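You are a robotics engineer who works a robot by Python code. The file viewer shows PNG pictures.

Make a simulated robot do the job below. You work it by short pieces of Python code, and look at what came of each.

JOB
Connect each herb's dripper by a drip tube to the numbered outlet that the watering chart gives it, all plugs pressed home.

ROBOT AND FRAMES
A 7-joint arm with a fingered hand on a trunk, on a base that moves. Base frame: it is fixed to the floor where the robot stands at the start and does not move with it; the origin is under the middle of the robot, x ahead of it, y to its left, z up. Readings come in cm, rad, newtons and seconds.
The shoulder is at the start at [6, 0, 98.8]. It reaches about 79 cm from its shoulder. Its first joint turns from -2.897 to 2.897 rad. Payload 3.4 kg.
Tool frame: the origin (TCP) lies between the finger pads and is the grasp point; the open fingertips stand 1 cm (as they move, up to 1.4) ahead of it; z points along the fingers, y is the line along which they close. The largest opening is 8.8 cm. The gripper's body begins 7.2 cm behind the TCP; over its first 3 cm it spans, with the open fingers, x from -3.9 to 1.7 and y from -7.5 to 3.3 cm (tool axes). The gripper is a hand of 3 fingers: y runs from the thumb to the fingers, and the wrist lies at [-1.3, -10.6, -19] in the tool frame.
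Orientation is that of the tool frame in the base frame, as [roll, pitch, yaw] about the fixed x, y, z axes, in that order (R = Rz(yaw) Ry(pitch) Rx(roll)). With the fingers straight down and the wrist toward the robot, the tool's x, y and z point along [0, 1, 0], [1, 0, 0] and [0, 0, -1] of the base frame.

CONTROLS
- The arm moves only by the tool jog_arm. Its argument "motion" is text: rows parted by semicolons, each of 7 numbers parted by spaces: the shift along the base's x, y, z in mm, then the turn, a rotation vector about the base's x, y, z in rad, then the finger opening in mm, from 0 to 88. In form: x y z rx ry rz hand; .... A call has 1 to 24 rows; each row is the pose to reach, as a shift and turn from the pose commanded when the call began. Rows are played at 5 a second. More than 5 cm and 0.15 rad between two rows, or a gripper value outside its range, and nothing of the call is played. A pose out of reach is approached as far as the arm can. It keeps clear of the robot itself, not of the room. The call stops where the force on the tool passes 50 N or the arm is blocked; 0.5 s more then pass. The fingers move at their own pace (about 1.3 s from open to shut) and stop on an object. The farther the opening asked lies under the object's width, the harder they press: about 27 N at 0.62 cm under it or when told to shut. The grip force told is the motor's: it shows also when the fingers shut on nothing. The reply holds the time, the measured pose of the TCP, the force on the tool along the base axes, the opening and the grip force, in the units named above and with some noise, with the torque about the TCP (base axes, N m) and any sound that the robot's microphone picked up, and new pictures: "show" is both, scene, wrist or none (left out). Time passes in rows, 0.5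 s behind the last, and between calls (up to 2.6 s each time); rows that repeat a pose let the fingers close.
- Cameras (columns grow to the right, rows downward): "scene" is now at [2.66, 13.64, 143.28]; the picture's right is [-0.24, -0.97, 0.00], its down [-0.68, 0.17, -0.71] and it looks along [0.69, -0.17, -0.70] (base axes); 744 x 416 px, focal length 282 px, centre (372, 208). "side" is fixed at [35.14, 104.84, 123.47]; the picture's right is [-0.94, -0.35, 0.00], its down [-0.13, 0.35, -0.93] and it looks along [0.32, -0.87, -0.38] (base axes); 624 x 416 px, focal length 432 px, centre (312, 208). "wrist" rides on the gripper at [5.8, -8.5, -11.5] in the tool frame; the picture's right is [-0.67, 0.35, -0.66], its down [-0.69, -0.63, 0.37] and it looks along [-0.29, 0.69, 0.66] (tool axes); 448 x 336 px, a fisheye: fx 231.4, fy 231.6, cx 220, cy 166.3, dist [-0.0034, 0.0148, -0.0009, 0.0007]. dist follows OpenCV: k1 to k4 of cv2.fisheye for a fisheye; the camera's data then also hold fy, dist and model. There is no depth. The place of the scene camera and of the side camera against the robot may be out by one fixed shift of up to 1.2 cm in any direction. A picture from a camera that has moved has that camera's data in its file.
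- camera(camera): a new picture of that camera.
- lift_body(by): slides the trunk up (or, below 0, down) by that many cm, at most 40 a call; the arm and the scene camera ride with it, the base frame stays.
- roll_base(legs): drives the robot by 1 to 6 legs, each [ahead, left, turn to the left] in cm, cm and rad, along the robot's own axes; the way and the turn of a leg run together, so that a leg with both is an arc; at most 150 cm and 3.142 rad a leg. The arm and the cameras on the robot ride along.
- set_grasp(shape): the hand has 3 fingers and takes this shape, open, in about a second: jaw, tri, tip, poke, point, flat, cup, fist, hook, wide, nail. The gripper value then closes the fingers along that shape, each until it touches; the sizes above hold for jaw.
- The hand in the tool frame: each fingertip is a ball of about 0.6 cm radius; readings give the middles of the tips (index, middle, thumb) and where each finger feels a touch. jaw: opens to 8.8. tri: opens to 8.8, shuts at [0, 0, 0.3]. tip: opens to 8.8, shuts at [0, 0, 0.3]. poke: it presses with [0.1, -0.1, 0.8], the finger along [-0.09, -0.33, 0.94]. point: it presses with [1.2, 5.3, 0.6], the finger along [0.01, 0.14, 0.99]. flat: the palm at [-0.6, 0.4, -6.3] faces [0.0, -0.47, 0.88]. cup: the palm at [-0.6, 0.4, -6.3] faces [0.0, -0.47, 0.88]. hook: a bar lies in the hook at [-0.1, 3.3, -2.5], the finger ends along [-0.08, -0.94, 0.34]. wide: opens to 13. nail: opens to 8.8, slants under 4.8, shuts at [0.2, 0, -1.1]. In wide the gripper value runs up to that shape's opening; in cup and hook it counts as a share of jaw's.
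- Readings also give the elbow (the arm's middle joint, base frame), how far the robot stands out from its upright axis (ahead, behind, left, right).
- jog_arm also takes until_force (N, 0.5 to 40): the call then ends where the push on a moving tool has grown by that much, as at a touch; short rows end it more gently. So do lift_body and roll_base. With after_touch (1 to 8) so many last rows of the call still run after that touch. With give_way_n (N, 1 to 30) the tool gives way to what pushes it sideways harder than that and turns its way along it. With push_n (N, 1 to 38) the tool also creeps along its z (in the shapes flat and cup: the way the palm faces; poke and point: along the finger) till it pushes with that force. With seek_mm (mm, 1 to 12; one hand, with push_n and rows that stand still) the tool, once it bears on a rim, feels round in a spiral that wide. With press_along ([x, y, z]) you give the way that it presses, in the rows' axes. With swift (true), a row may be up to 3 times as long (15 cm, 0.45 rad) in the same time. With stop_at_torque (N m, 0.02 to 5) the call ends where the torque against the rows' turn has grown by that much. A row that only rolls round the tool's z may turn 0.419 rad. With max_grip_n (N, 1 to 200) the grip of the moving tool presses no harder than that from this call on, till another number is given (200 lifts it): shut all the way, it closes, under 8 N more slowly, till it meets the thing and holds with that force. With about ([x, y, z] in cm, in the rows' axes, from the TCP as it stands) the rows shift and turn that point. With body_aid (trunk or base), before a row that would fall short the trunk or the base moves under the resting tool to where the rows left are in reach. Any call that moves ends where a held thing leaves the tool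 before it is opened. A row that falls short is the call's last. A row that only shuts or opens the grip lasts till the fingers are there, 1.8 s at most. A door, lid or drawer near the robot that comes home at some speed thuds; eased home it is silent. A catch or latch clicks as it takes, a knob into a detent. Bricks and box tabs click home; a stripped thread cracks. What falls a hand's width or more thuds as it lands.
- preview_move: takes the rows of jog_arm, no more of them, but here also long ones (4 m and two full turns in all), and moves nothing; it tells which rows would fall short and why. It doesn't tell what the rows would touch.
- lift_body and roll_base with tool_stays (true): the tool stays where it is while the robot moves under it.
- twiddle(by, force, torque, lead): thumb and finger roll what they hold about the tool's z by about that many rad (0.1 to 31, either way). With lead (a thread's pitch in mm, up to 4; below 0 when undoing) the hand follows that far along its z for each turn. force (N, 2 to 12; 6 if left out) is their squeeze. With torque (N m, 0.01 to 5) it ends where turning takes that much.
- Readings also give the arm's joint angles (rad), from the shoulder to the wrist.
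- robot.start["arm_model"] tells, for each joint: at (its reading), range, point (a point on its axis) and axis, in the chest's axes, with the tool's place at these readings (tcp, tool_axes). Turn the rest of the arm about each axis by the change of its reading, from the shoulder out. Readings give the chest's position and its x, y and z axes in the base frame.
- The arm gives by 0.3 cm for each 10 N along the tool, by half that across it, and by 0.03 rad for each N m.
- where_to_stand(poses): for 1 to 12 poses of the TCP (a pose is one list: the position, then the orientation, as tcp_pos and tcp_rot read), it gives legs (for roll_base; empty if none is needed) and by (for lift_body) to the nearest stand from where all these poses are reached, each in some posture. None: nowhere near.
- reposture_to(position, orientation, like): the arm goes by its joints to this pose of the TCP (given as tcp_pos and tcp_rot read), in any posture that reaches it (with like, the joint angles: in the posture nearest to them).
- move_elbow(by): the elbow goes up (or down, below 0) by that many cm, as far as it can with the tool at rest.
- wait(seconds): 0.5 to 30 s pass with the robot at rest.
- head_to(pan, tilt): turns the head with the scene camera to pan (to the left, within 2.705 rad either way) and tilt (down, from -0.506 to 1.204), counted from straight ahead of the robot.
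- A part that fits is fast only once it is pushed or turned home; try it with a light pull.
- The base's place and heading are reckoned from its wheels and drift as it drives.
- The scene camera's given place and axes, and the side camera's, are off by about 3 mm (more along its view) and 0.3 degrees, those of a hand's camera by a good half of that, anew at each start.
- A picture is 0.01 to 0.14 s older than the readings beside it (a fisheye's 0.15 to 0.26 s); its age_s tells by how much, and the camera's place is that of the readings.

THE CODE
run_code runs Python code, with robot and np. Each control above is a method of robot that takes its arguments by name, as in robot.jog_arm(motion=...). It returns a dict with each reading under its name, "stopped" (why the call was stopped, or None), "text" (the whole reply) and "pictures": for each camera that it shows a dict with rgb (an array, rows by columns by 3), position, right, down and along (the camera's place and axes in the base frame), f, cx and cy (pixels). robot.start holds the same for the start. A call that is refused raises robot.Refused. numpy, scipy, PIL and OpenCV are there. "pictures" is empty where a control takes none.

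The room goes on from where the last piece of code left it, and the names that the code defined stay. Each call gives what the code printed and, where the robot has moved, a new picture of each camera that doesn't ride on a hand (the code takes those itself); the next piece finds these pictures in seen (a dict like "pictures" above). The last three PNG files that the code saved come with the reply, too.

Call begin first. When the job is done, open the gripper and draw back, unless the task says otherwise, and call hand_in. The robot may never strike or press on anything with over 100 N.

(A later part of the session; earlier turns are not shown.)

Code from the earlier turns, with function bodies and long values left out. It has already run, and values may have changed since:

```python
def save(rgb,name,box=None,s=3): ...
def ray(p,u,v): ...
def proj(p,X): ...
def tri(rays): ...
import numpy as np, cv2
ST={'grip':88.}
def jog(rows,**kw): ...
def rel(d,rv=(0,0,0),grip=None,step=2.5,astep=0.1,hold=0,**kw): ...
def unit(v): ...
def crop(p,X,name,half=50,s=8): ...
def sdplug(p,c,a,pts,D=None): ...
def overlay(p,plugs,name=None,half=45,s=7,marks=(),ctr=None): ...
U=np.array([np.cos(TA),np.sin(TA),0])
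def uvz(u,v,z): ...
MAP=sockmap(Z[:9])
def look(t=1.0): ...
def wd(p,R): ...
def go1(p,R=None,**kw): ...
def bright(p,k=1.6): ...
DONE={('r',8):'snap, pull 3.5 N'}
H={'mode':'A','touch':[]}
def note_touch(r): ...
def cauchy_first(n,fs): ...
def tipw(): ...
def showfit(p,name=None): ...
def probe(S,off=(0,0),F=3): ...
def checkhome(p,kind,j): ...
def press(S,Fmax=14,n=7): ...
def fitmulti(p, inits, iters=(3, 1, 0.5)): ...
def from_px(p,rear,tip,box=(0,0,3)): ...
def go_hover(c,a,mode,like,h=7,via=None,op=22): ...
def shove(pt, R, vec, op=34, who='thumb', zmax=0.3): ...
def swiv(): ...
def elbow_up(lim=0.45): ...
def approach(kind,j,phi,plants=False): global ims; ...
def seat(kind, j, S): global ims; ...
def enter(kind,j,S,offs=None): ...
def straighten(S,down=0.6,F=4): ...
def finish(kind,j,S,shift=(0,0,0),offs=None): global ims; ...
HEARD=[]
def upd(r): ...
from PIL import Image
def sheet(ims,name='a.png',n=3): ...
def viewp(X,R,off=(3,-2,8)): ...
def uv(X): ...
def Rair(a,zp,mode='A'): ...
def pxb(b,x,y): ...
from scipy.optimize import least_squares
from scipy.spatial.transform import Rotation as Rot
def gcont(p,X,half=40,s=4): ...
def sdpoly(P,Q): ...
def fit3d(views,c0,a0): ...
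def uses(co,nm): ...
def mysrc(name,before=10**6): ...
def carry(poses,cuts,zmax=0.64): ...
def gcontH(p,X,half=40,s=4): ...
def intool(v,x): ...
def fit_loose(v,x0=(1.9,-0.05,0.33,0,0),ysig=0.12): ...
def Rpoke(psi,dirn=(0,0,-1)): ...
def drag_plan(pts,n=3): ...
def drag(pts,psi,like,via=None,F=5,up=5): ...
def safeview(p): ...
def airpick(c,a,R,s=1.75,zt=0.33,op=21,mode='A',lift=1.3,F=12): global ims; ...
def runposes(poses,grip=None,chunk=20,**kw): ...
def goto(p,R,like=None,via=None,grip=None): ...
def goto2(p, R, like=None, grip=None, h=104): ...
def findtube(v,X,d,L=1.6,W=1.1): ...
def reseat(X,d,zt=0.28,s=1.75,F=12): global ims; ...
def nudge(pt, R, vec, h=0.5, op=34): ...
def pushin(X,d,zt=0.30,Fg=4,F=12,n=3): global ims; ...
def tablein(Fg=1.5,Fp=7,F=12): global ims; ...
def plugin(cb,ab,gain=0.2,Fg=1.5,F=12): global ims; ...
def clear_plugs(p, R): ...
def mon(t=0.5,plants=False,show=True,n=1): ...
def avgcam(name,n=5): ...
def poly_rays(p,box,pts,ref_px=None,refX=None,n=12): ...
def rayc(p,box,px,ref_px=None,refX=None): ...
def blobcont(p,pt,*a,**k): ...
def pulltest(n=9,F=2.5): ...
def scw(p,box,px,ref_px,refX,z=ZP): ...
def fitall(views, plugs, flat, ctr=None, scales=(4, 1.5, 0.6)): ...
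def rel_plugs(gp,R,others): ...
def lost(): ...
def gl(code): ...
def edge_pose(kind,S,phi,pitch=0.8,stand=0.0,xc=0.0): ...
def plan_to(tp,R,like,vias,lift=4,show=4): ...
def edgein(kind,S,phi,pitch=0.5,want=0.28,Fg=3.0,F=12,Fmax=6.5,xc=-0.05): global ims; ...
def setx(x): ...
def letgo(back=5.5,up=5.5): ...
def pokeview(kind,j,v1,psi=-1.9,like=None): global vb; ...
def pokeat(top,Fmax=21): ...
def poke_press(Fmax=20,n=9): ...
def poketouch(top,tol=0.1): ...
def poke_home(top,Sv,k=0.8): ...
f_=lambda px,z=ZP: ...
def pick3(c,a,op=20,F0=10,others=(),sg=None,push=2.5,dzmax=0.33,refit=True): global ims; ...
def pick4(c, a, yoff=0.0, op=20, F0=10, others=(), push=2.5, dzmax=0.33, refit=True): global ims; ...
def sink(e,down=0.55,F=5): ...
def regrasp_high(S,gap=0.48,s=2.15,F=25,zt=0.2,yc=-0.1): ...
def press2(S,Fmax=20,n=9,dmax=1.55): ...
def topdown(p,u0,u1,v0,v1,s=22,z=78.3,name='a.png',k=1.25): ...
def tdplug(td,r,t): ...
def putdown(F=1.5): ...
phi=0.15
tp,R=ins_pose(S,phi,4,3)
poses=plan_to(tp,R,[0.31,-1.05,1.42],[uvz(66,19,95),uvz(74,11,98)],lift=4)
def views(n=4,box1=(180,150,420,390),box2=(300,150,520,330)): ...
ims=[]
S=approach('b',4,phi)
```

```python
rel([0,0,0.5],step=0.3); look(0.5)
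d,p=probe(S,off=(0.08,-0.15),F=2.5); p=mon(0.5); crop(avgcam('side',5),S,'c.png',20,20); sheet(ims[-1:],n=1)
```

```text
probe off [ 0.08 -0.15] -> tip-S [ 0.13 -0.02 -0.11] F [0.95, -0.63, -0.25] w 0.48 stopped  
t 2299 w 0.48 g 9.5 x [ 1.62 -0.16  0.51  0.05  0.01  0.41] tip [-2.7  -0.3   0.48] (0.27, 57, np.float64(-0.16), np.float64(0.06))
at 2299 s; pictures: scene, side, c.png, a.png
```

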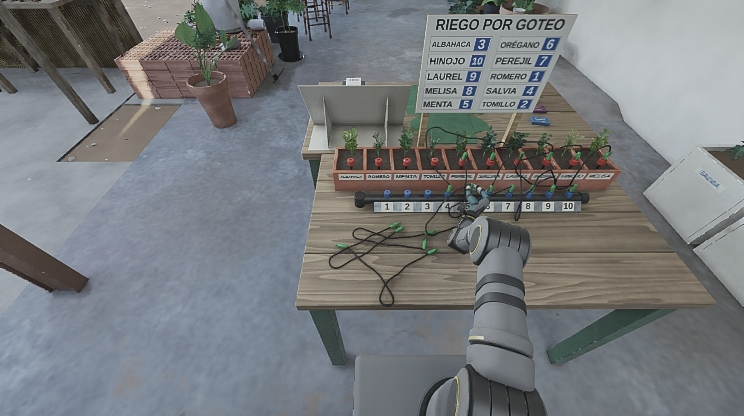

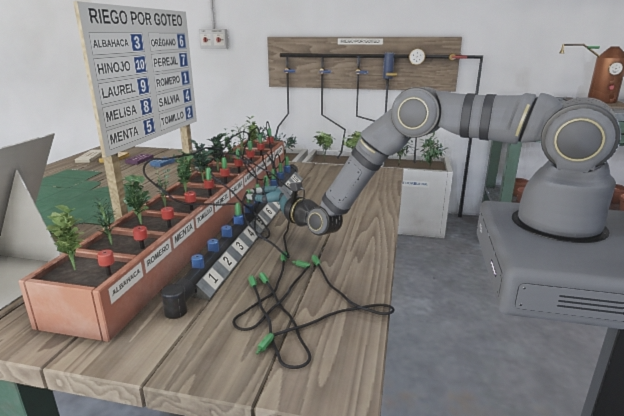

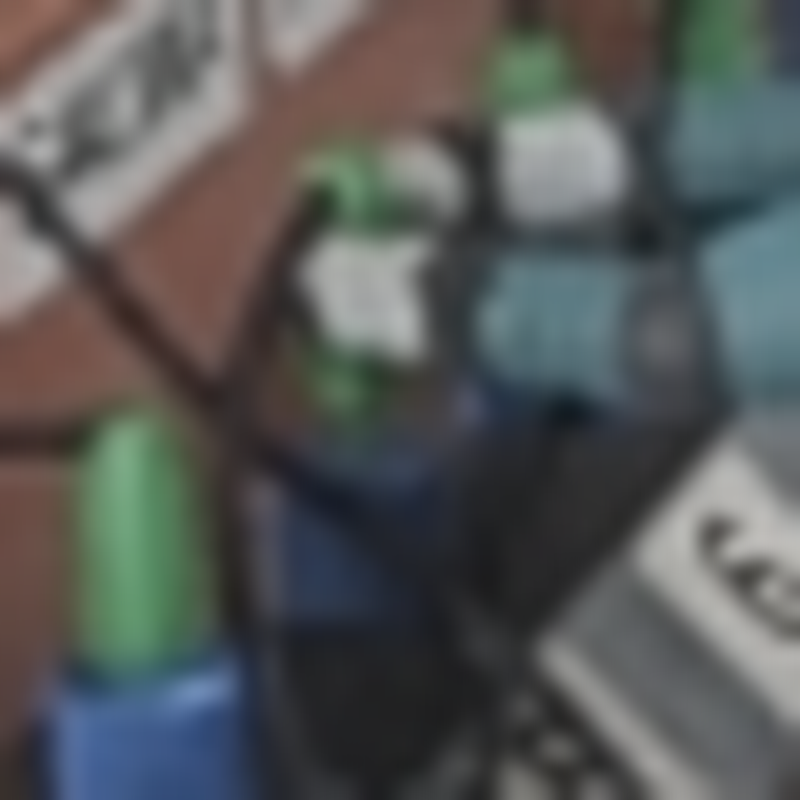

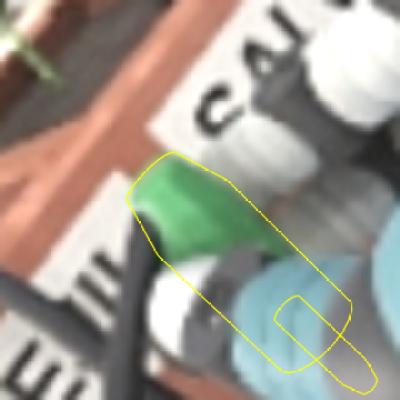

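```python
look(0.8); print(tipw()-S,ST['r']['mean force'])
p=sink(np.array([0.0,0.0]),down=0.45,F=3.5); p=mon(0.5); crop(avgcam('side',5),S,'c.png',20,20); sheet(ims[-1:],n=1)
```

```text
[ 0.15 -0.04 -0.13] [0.74, -0.24, -0.26]
sink True [0.46, -0.65, 0.0] [-0.03, -0.04, 0.0] 0.48 depth 0.46
t 2303 w 0.48 g 10.2 x [ 1.63 -0.15  0.54  0.04 -0.    0.37] tip [-2.71 -0.27  0.54] (0.21, 53, np.float64(-0.15), np.float64(0.04))
at 2303 s; pictures: scene, side, c.png, a.png
```

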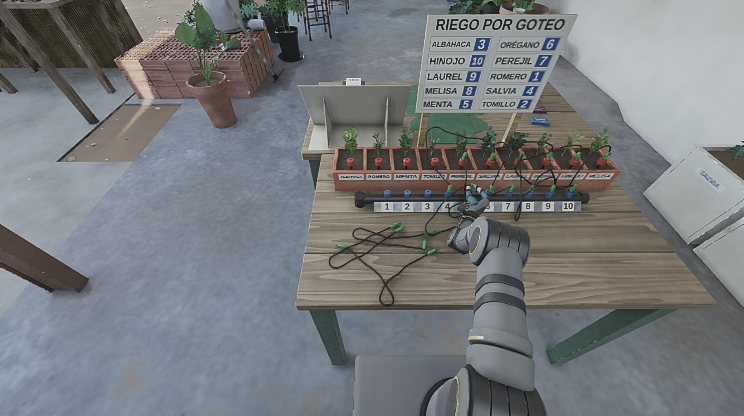

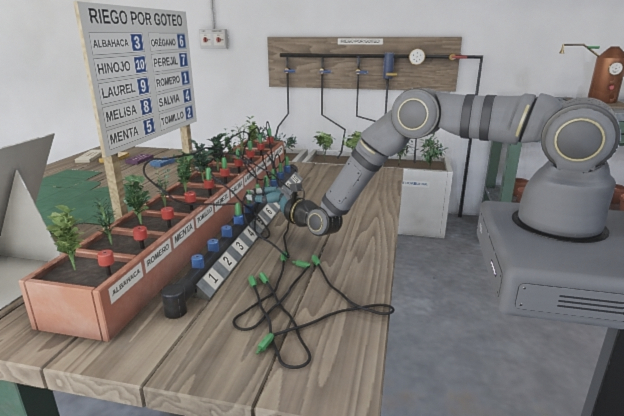

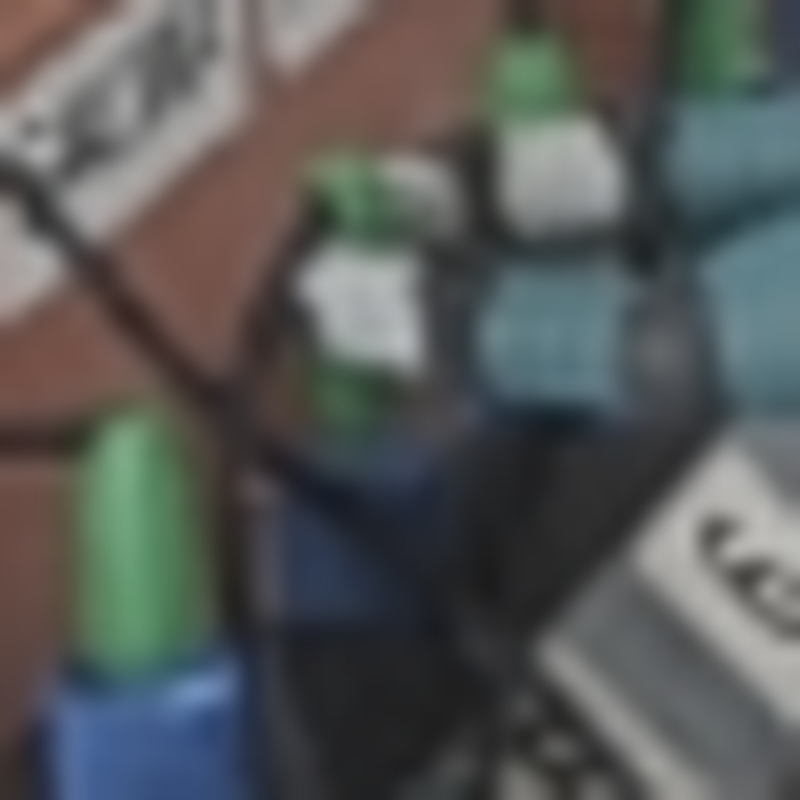

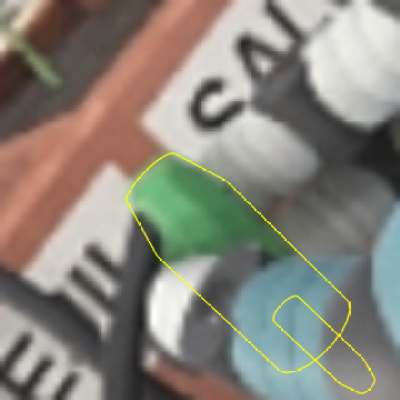

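```python
p=sink(np.array([0.03,-0.05]),down=0.36,F=4.5); p=mon(0.5); print('depth',(S-tipw())[2],tipw()-S, ST['R']@H['a']); crop(avgcam('side',5),S,'c.png',20,20); sheet(ims[-1:],n=1)
```

```text
sink False [0.09, -0.12, 4.17] [0.0, -0.06, 0.02] 0.48 depth 0.64
t 2305 w 0.48 g 9.9 x [ 1.56 -0.14  0.54  0.05 -0.01  0.4 ] tip [-2.64 -0.27  0.57] (0.26, 58, np.float64(-0.13), np.float64(0.05)) 
depth 0.5722138459179575 [ 0.3  -0.27 -0.57] [ 0.01  0.01 -1.  ]
at 2305 s; pictures: scene, side, c.png, a.png
```

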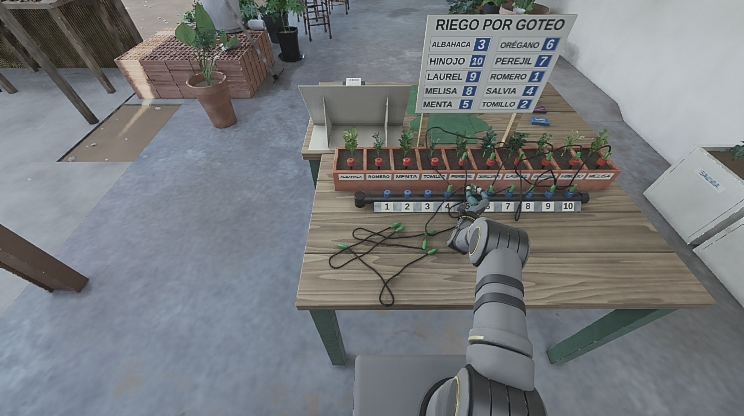

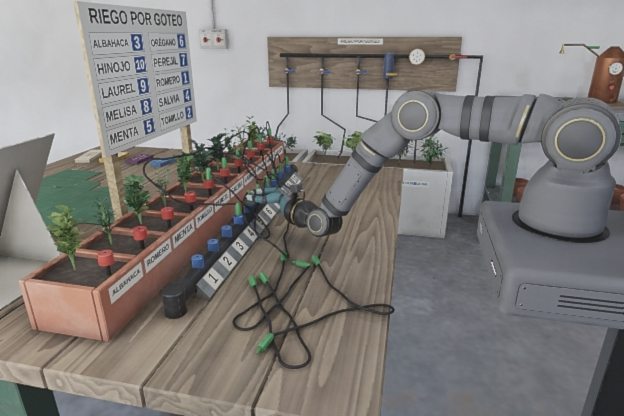

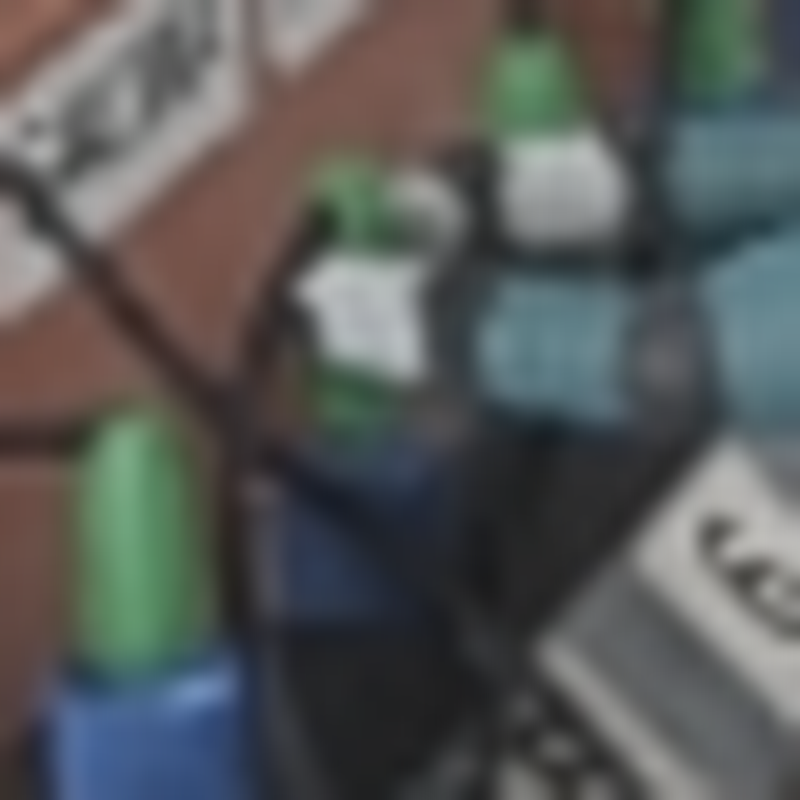

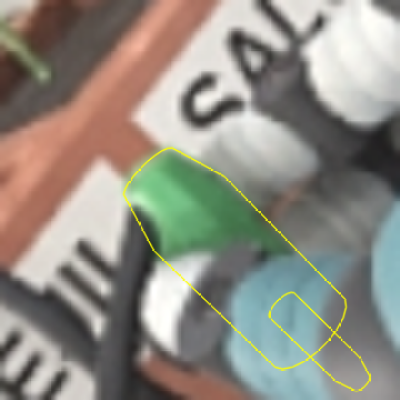

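```python
S2=S+np.array([0.12,-0.1,0]); im=regrasp_high(S2); sheet([im],n=1); crop(avgcam('side',5),S,'c.png',20,20)
```

```text
at [-0.18 -0.04 -0.15] None
at 2311 s; pictures: scene, side, a.png, c.png
```

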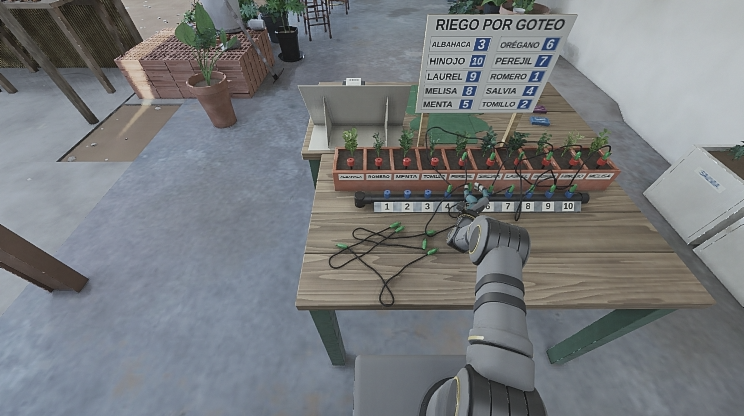

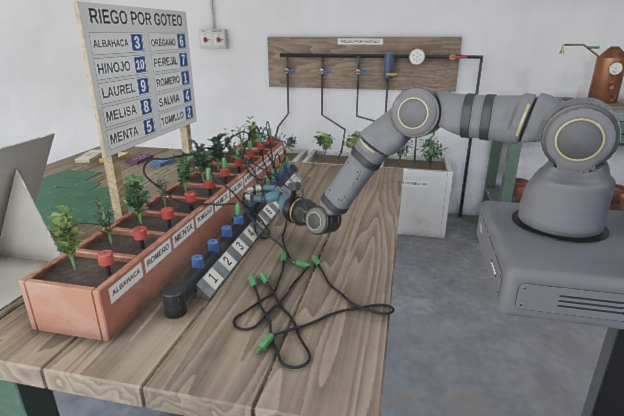

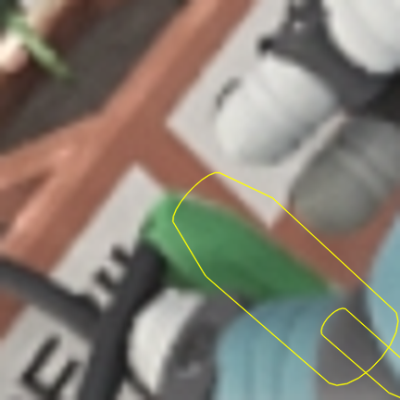

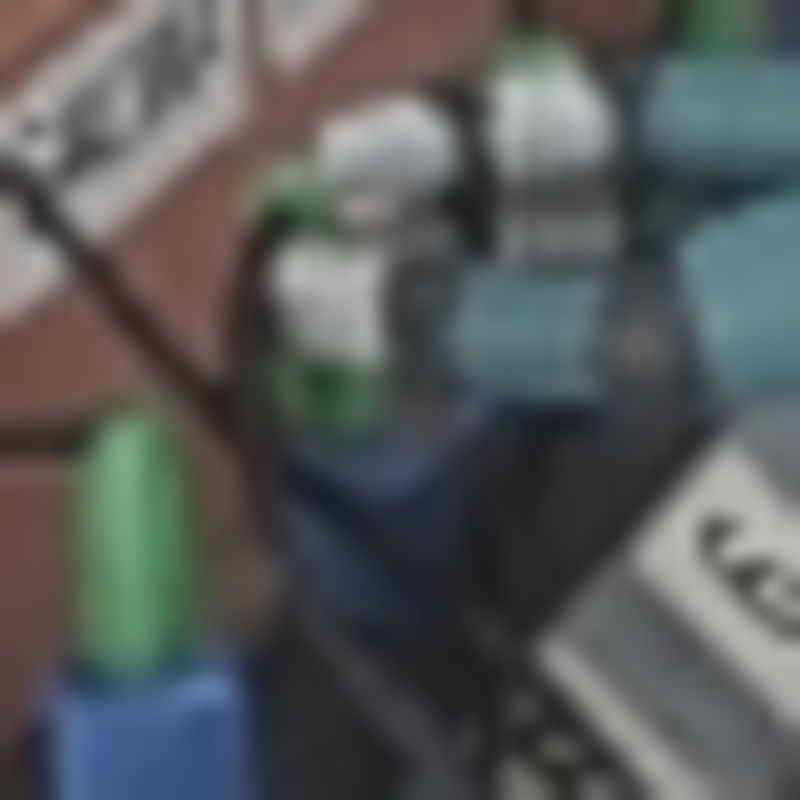

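```python
p=look(0.8); ps=avgcam('side',6)
cs=blobcont(p,proj(p,S+[0,0,2.2])+[-3,5])
def lean_fit(p,S,cs,x0=(0,0)):
    def ca(x):
        a=unit(np.array([-x[0],-x[1],-1.0])); piv=S+np.r_[x[2:4],-0.3]; return piv-a*(0.78-x[4]),a
    def f(x):
        c,a=ca(x); return np.r_[sdplug(p,c,a,cs),x[2:4]/0.08,x[4]/0.1]
    x=np.r_[x0,0,0,0.]
    for fs in (3,1,0.5): s=least_squares(f,x,loss=cauchy_first(len(cs),fs)); x=s.x
    return ca(x),x
(c,a),x=lean_fit(p,S,cs,(0.1,0.15)); print(x,uv(-a)); g=c-a*2.1; print('grip point in tool',p['tR'].T@(g-p['tp']))
im=overlay(bright(p,1.3),[(c,a)],half=40,s=8); Image.fromarray(np.asarray(im)).save('a.png')
im=overlay(bright(ps,1.3),[(c,a)],half=20,s=20); Image.fromarray(np.asarray(im)).save('c.png')
```

```text
[ 0.84 -0.17  0.03 -0.02 -0.09] [ 0.62 -0.21  0.76]
grip point in tool [-0.51  0.67  2.  ]
at 2312 s; pictures: scene, side, a.png, c.png
```

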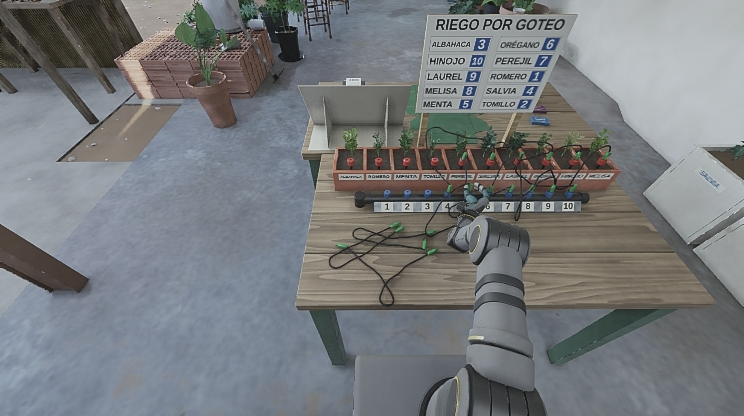

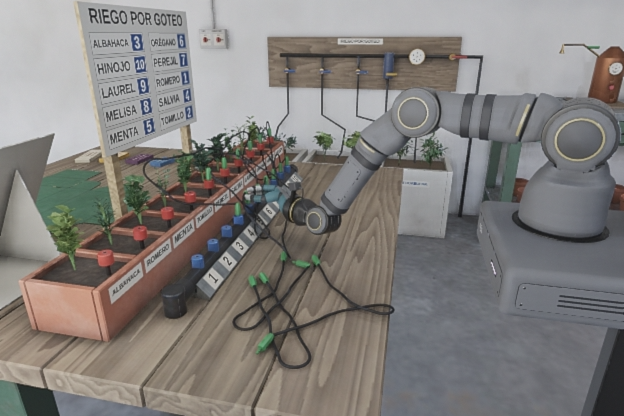

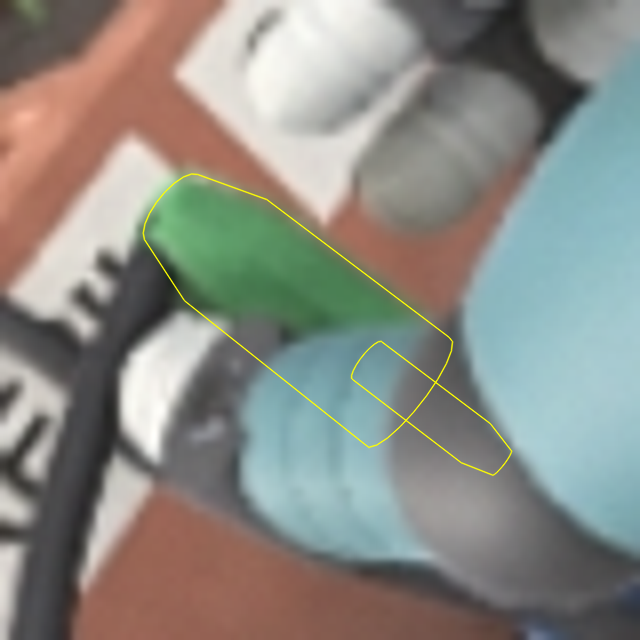

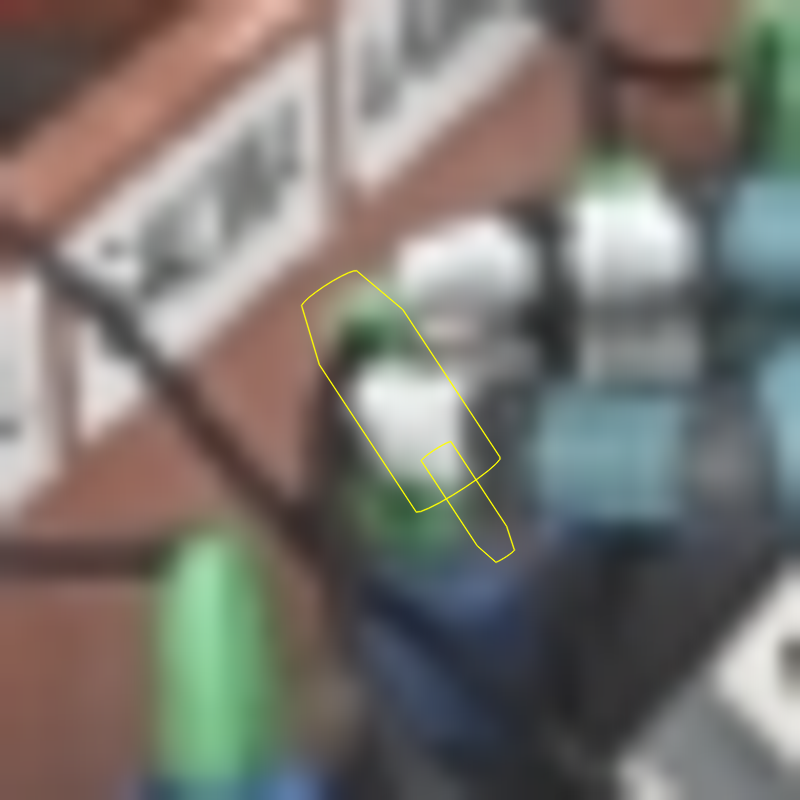

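```python
bs=crop(ps,S,'c.png',20,20); bw=crop(bright(p,1.4),S+[0,0,2.2],'a.png',40,10)
print(bs,bw,(proj(ps,MAP['b'][3]+[0,0,2.96])-bs[:2]+0.5)*20,(proj(ps,S)-bs[:2]+0.5)*20); print(mysrc('pxb'))
```

```text
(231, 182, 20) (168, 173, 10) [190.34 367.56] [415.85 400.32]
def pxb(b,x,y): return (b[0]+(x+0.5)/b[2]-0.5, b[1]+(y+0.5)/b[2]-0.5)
at 2312 s; pictures: c.png, a.png
```

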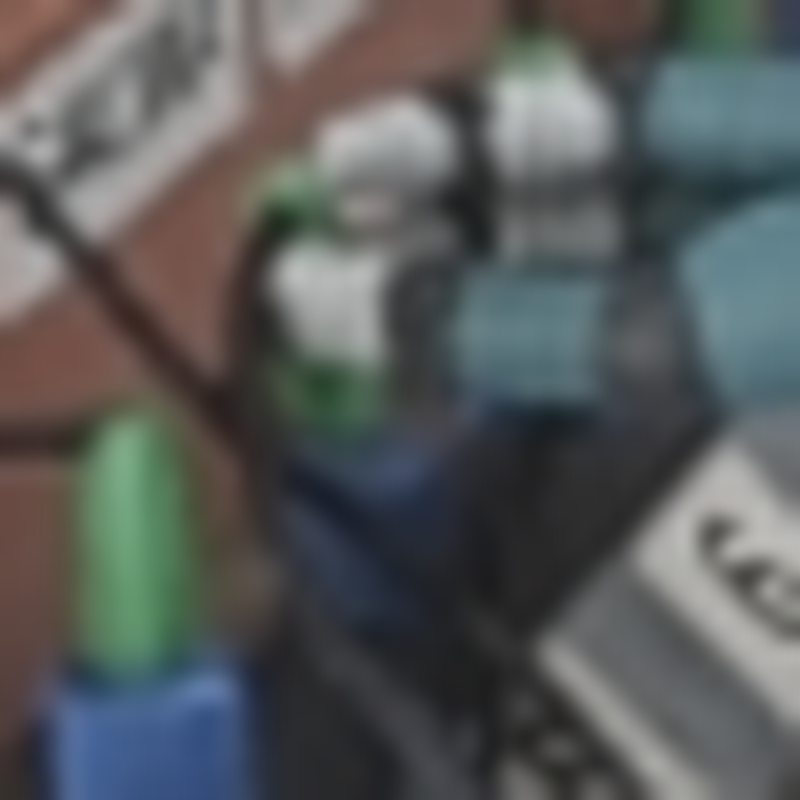

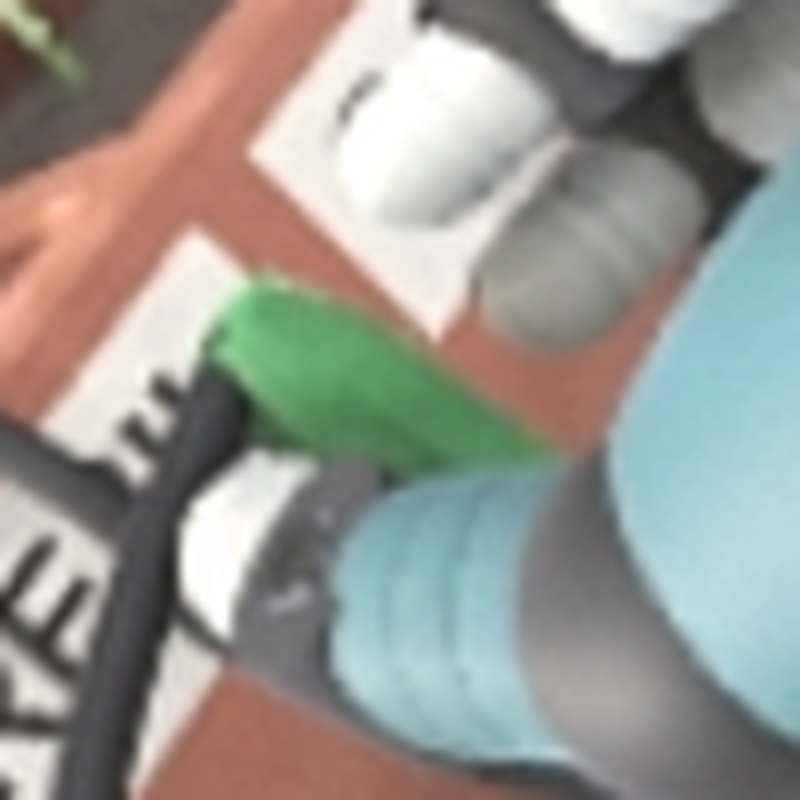

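```python
X,e=tri([ray(ps,*pxb(bs,288+53,180-48)),ray(p,*pxb(bw,238,315))]); print(uv(X-S),e)
piv=S+[0,0,-0.3]; up=unit(X-piv); print(uv(up),np.linalg.norm(X-piv)); g=X-up*0.85; print('grip pt in tool',p['tR'].T@(g-p['tp']),'axis in tool',p['tR'].T@up)
# intersect with the plane through the known plug length
for t in np.arange(13,17,0.5):
    o,dd=ray(p,*pxb(bw,238,315)); Y=o+dd*t; print(t,uv(Y-S),round(np.linalg.norm(Y-piv),2),(proj(ps,Y)-bs[:2]+0.5)*20-[53,-48])
```

```text
[ 0.78 -0.03  3.36] [0.12977272744127694, 0.12977272744129217]
[ 0.21 -0.01  0.98] 3.7437503732397324
grip pt in tool [ 0.09 -0.09  0.86] axis in tool [0.98 0.08 0.2 ]
13.0 [-1.87  1.31  4.13] 4.98 [451.6  183.75]
13.5 [-1.44  1.1   3.98] 4.65 [425.05 186.62]
14.0 [-1.01  0.89  3.84] 4.35 [398.66 189.46]
14.5 [-0.59  0.68  3.69] 4.09 [372.44 192.29]
15.0 [-0.16  0.46  3.55] 3.88 [346.39 195.11]
15.5 [0.27 0.25 3.4 ] 3.72 [320.5 197.9]
16.0 [0.7  0.04 3.26] 3.63 [294.77 200.68]
16.5 [ 1.13 -0.17  3.11] 3.6 [269.2  203.44]
at 2312 s; pictures: none, as the robot has not moved
```

```python
R0=ST['R'].copy(); ax=R0[:,1]; ang=0.19
Rr=Rot.from_rotvec(-ax*ang).as_matrix(); R1=Rr@R0
if (R1[:,0]@up)<(R0[:,0]@up): Rr=Rr.T; R1=Rr@R0
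print(R1.T@up)
tp1=g-R1@np.array([0,-0.1,0.2]); print(uv(tp1-ST['p']),wd(tp1,R1),clear_plugs(tp1,R1))
go1(tp1,R1,step=0.3,astep=0.04,grip=21); look(0.7); e=tp1-ST['p']; rel(e*0.8); p=look(0.7); print('at',R1.T@(ST['p']-tp1),ST['r'].get('touch'))
im=intool(p,[2.11,-0.1,0.2,0,0]); sheet([im],n=1); crop(avgcam('side',5),S,'c.png',20,20)
```

```text
[1.   0.08 0.02]
[0.65 0.1  0.12] 49.66720717307674 (np.float64(1.79), ('b', 5, 0))
at [ 0.05 -0.06  0.02] None
at 2316 s; pictures: scene, side, a.png, c.png
```

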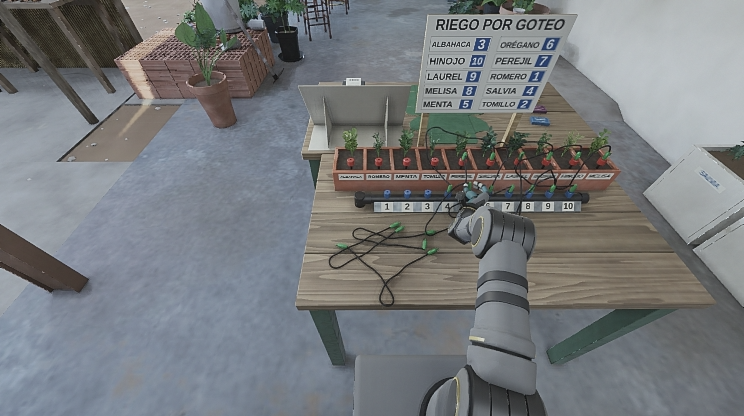

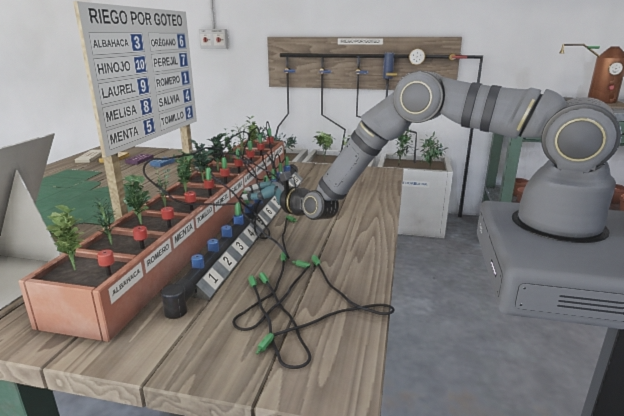

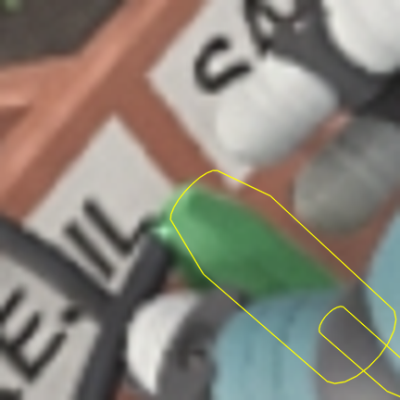

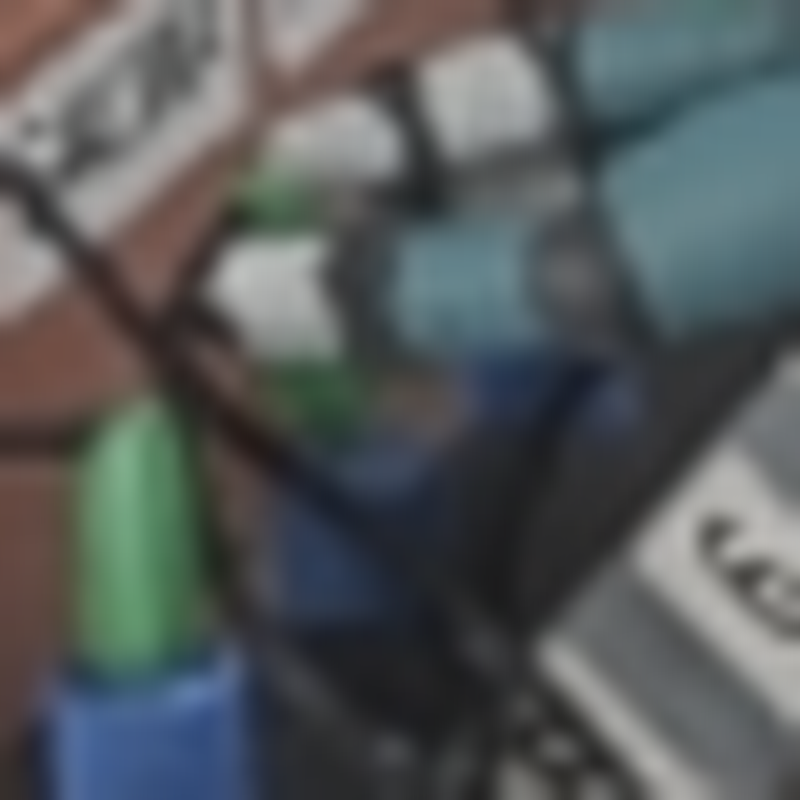

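```python
rel(ST['R'][:,2]*0.12)
r=jog([[0]*7]*5,max_grip_n=10); print(r['width'],r.get('touch'),r['wrist_force'])
H.update(touch=[],x=np.array([2.1,-0.1,0.35,0,0.0,0.0])); setx([2.1,-0.1,0.35,0,0.0]); note_touch(r); ims=[]; p=mon(0.6,n=2); print(tipw()-S,ST['R']@H['a'],ST['r']['mean force']); sheet(ims[-1:]+[showfit(p)],n=2); crop(avgcam('side',5),S,'c.png',20,20)
```

```text
0.41 [[0.55, 0.45, 0.37], [-1.03, 0.54, 0.26], [-0.05, -0.82, 0.3]] [-0.5, -1.1, 1.2]
t 2320 w 0.41 g 9.5 x [ 2.08 -0.09  0.26  0.01  0.05  0.14] tip [-3.16 -0.12  0.1 ] (0.4, 50, np.float64(-0.11), np.float64(0.0)) 
[ 0.24 -0.02 -0.56] [-0.22 -0.09 -0.97] [-0.9, -1.32, 1.12]
at 2320 s; pictures: scene, side, a.png, c.png
```

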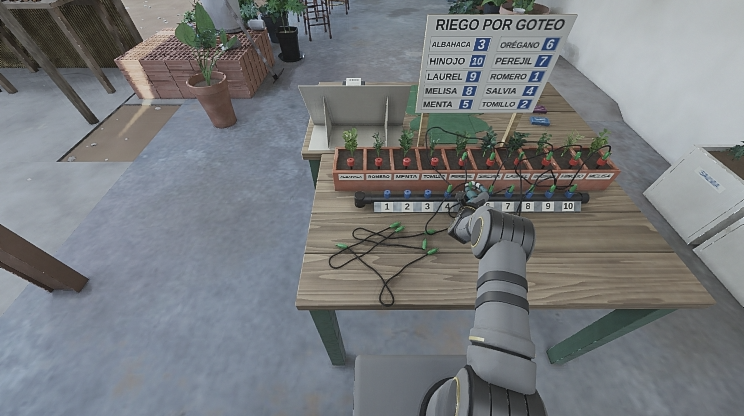

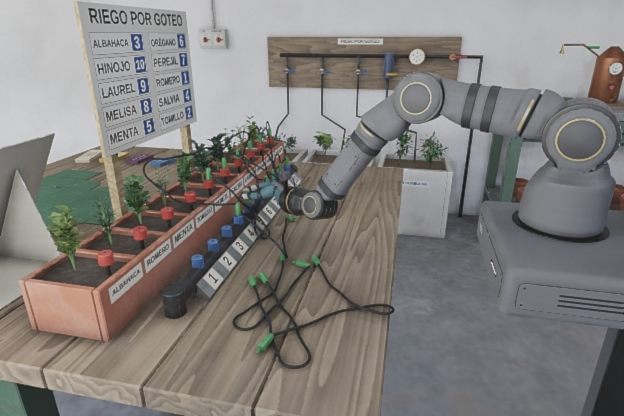

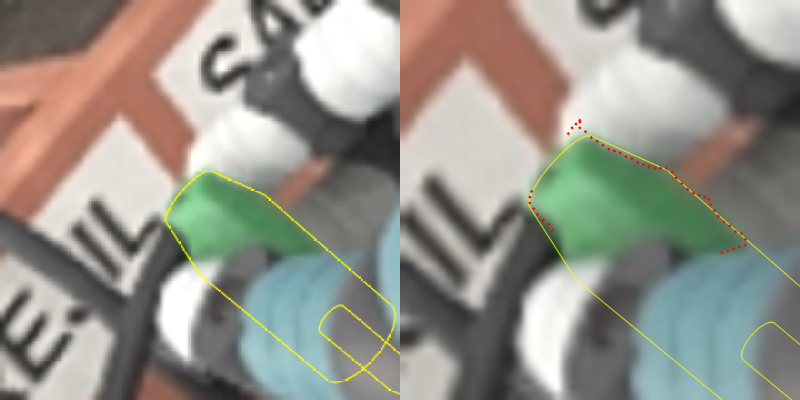

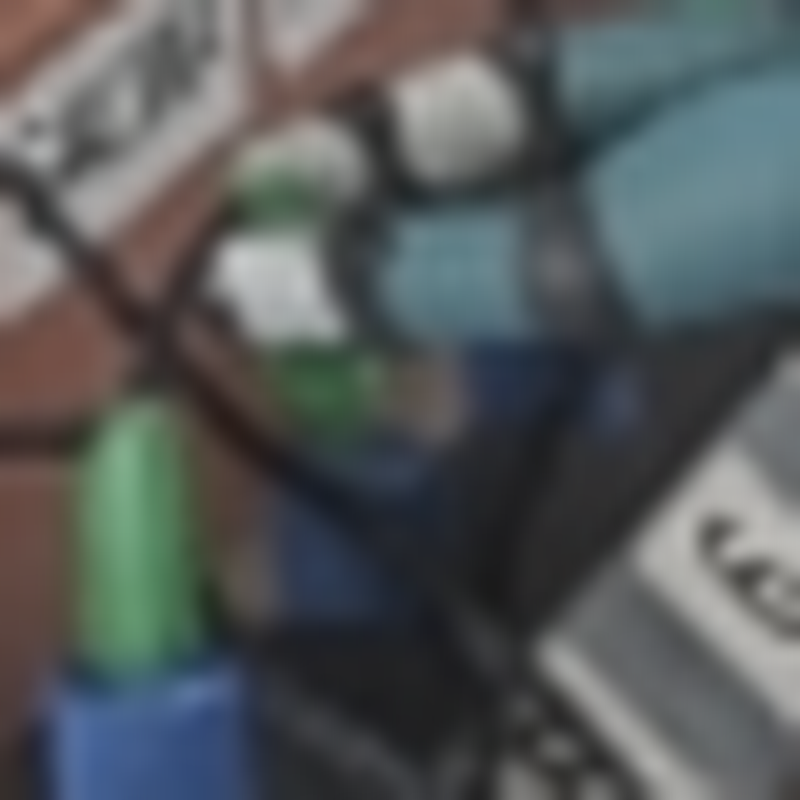

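```python
aw=ST['R']@H['a']; dn=np.array([0,0,-1.]); axr=np.cross(aw,dn); Rr=Rot.from_rotvec(unit(axr)*np.arcsin(np.linalg.norm(axr))*0.95).as_matrix()
piv=S+[0.05,-0.03,-0.3]; go1(piv+Rr@(ST['p']-piv),Rr@ST['R'],step=0.2,astep=0.03); p=mon(0.6); print(tipw()-S,ST['R']@H['a'],ST['r']['mean force'])
crop(avgcam('side',5),S,'c.png',20,20); sheet(ims[-1:]+[showfit(p)],n=2)
```

```text
t 2322 w 0.37 g 9.8 x [ 2.09 -0.1   0.33  0.01  0.08  0.11] tip [-3.16 -0.14  0.08] (0.26, 47, np.float64(-0.11), np.float64(0.0)) 
[ 0.26 -0.1  -0.52] [-0.04 -0.01 -1.  ] [0.47, 0.3, 0.36]
at 2323 s; pictures: scene, side, c.png, a.png
```

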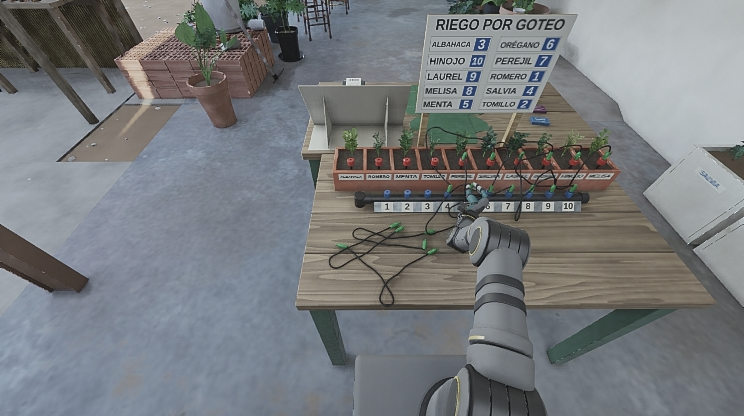

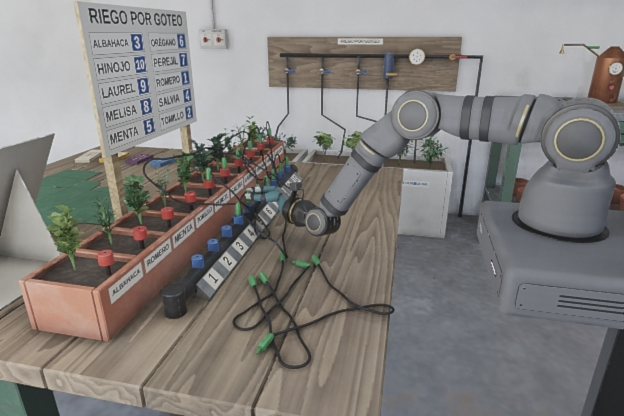

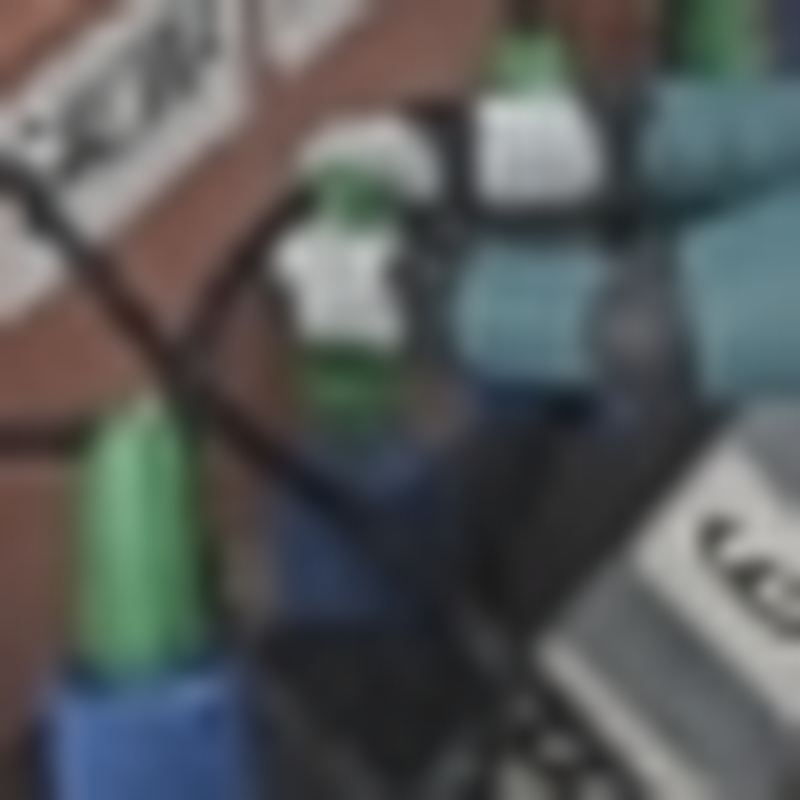

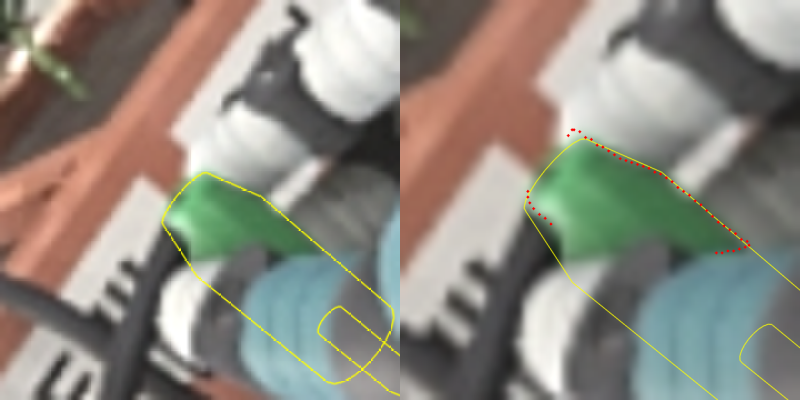

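```python
rel(-U*0.08); r=jog([[0]*7]*4,max_grip_n=25); print(r['width'],r.get('touch')); look(0.5); H['snap']=False
ok=press2(S); print('snap',ok,HEARD[-3:]); p=look(0.5); crop(avgcam('side',5),S,'c.png',20,20); sheet([intool(p,H['x'][:5])],n=1)
```

```text
0.23 [[0.49, 0.43, 0.32], [-1.04, 0.41, 0.26], [-0.1, -0.7, 0.25]]
  press [ 0.36 -0.44  4.07] depth 0.53 0.23 [0.47, -0.98, -0.06]
  press [ 0.3  -0.83  6.72] depth 0.63 0.23 [0.52, -0.99, -0.12]
  press [ 0.87 -1.    9.43] depth 0.81 0.23 [0.63, -0.98, -0.02]
  press [ 0.97 -2.07 10.06] depth 1.16 0.23 [0.58, -1.0, 0.0]
   ** heard snap 2331.4
  press [ 0.13 -0.7   8.5 ] depth 1.23 0.19 [0.61, -1.05, 0.0]
snap True [(2033.7, 'snap'), (2103.3, 'snap'), (2331.4, 'snap')]
at 2332 s; pictures: scene, side, c.png, a.png
```

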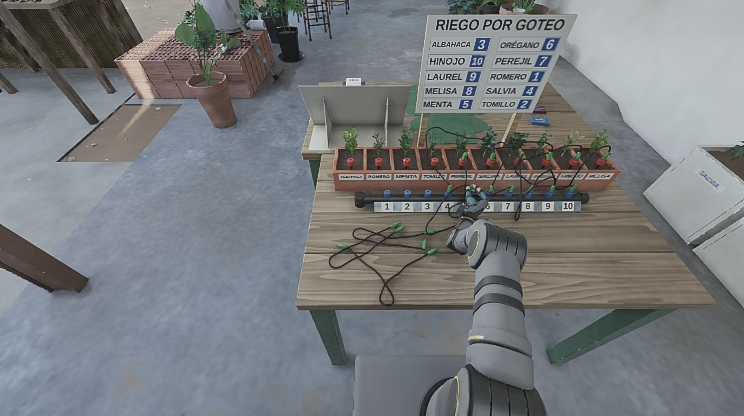

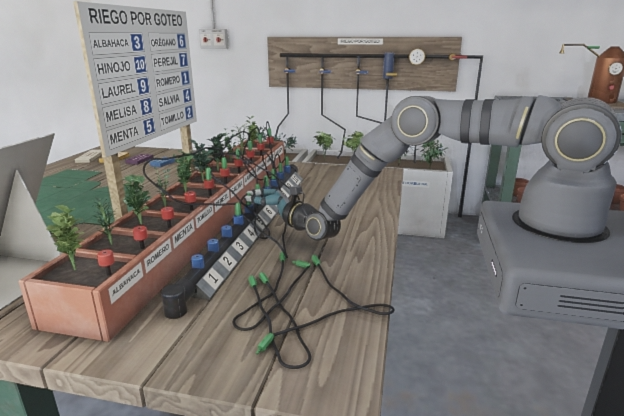

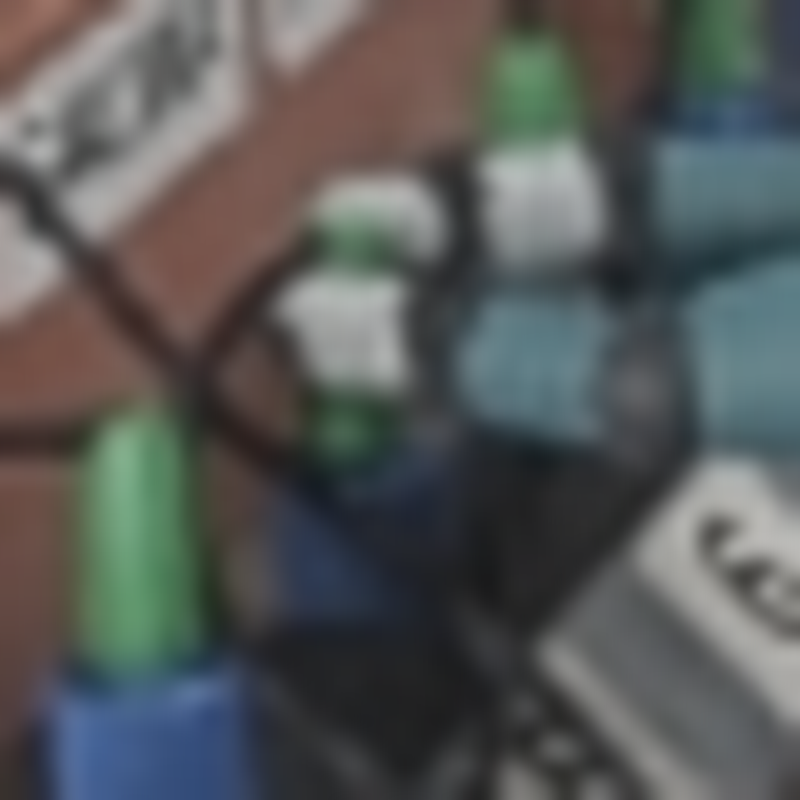

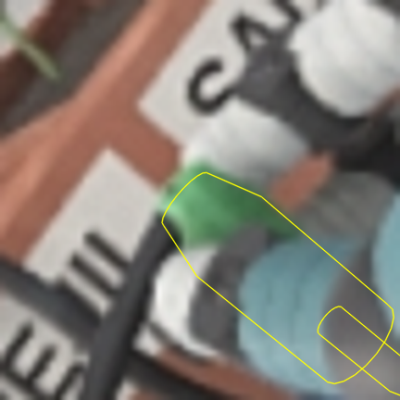

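```python
p=letgo(back=5.5,up=6); im=checkhome(p,'b',4); DONE[('b',4)]=True; sheet([im],n=1); save(bright(p,1.3)['rgb'],'b.png',None,2.2); print(list(DONE.items())[:2])
```

```text
gap of b 4 = 0.04
[(('r', 8), 'snap, pull 3.5 N'), (('b', 9), 'snap, pull -2.5')]
at 2340 s; pictures: scene, side, a.png, b.png
```

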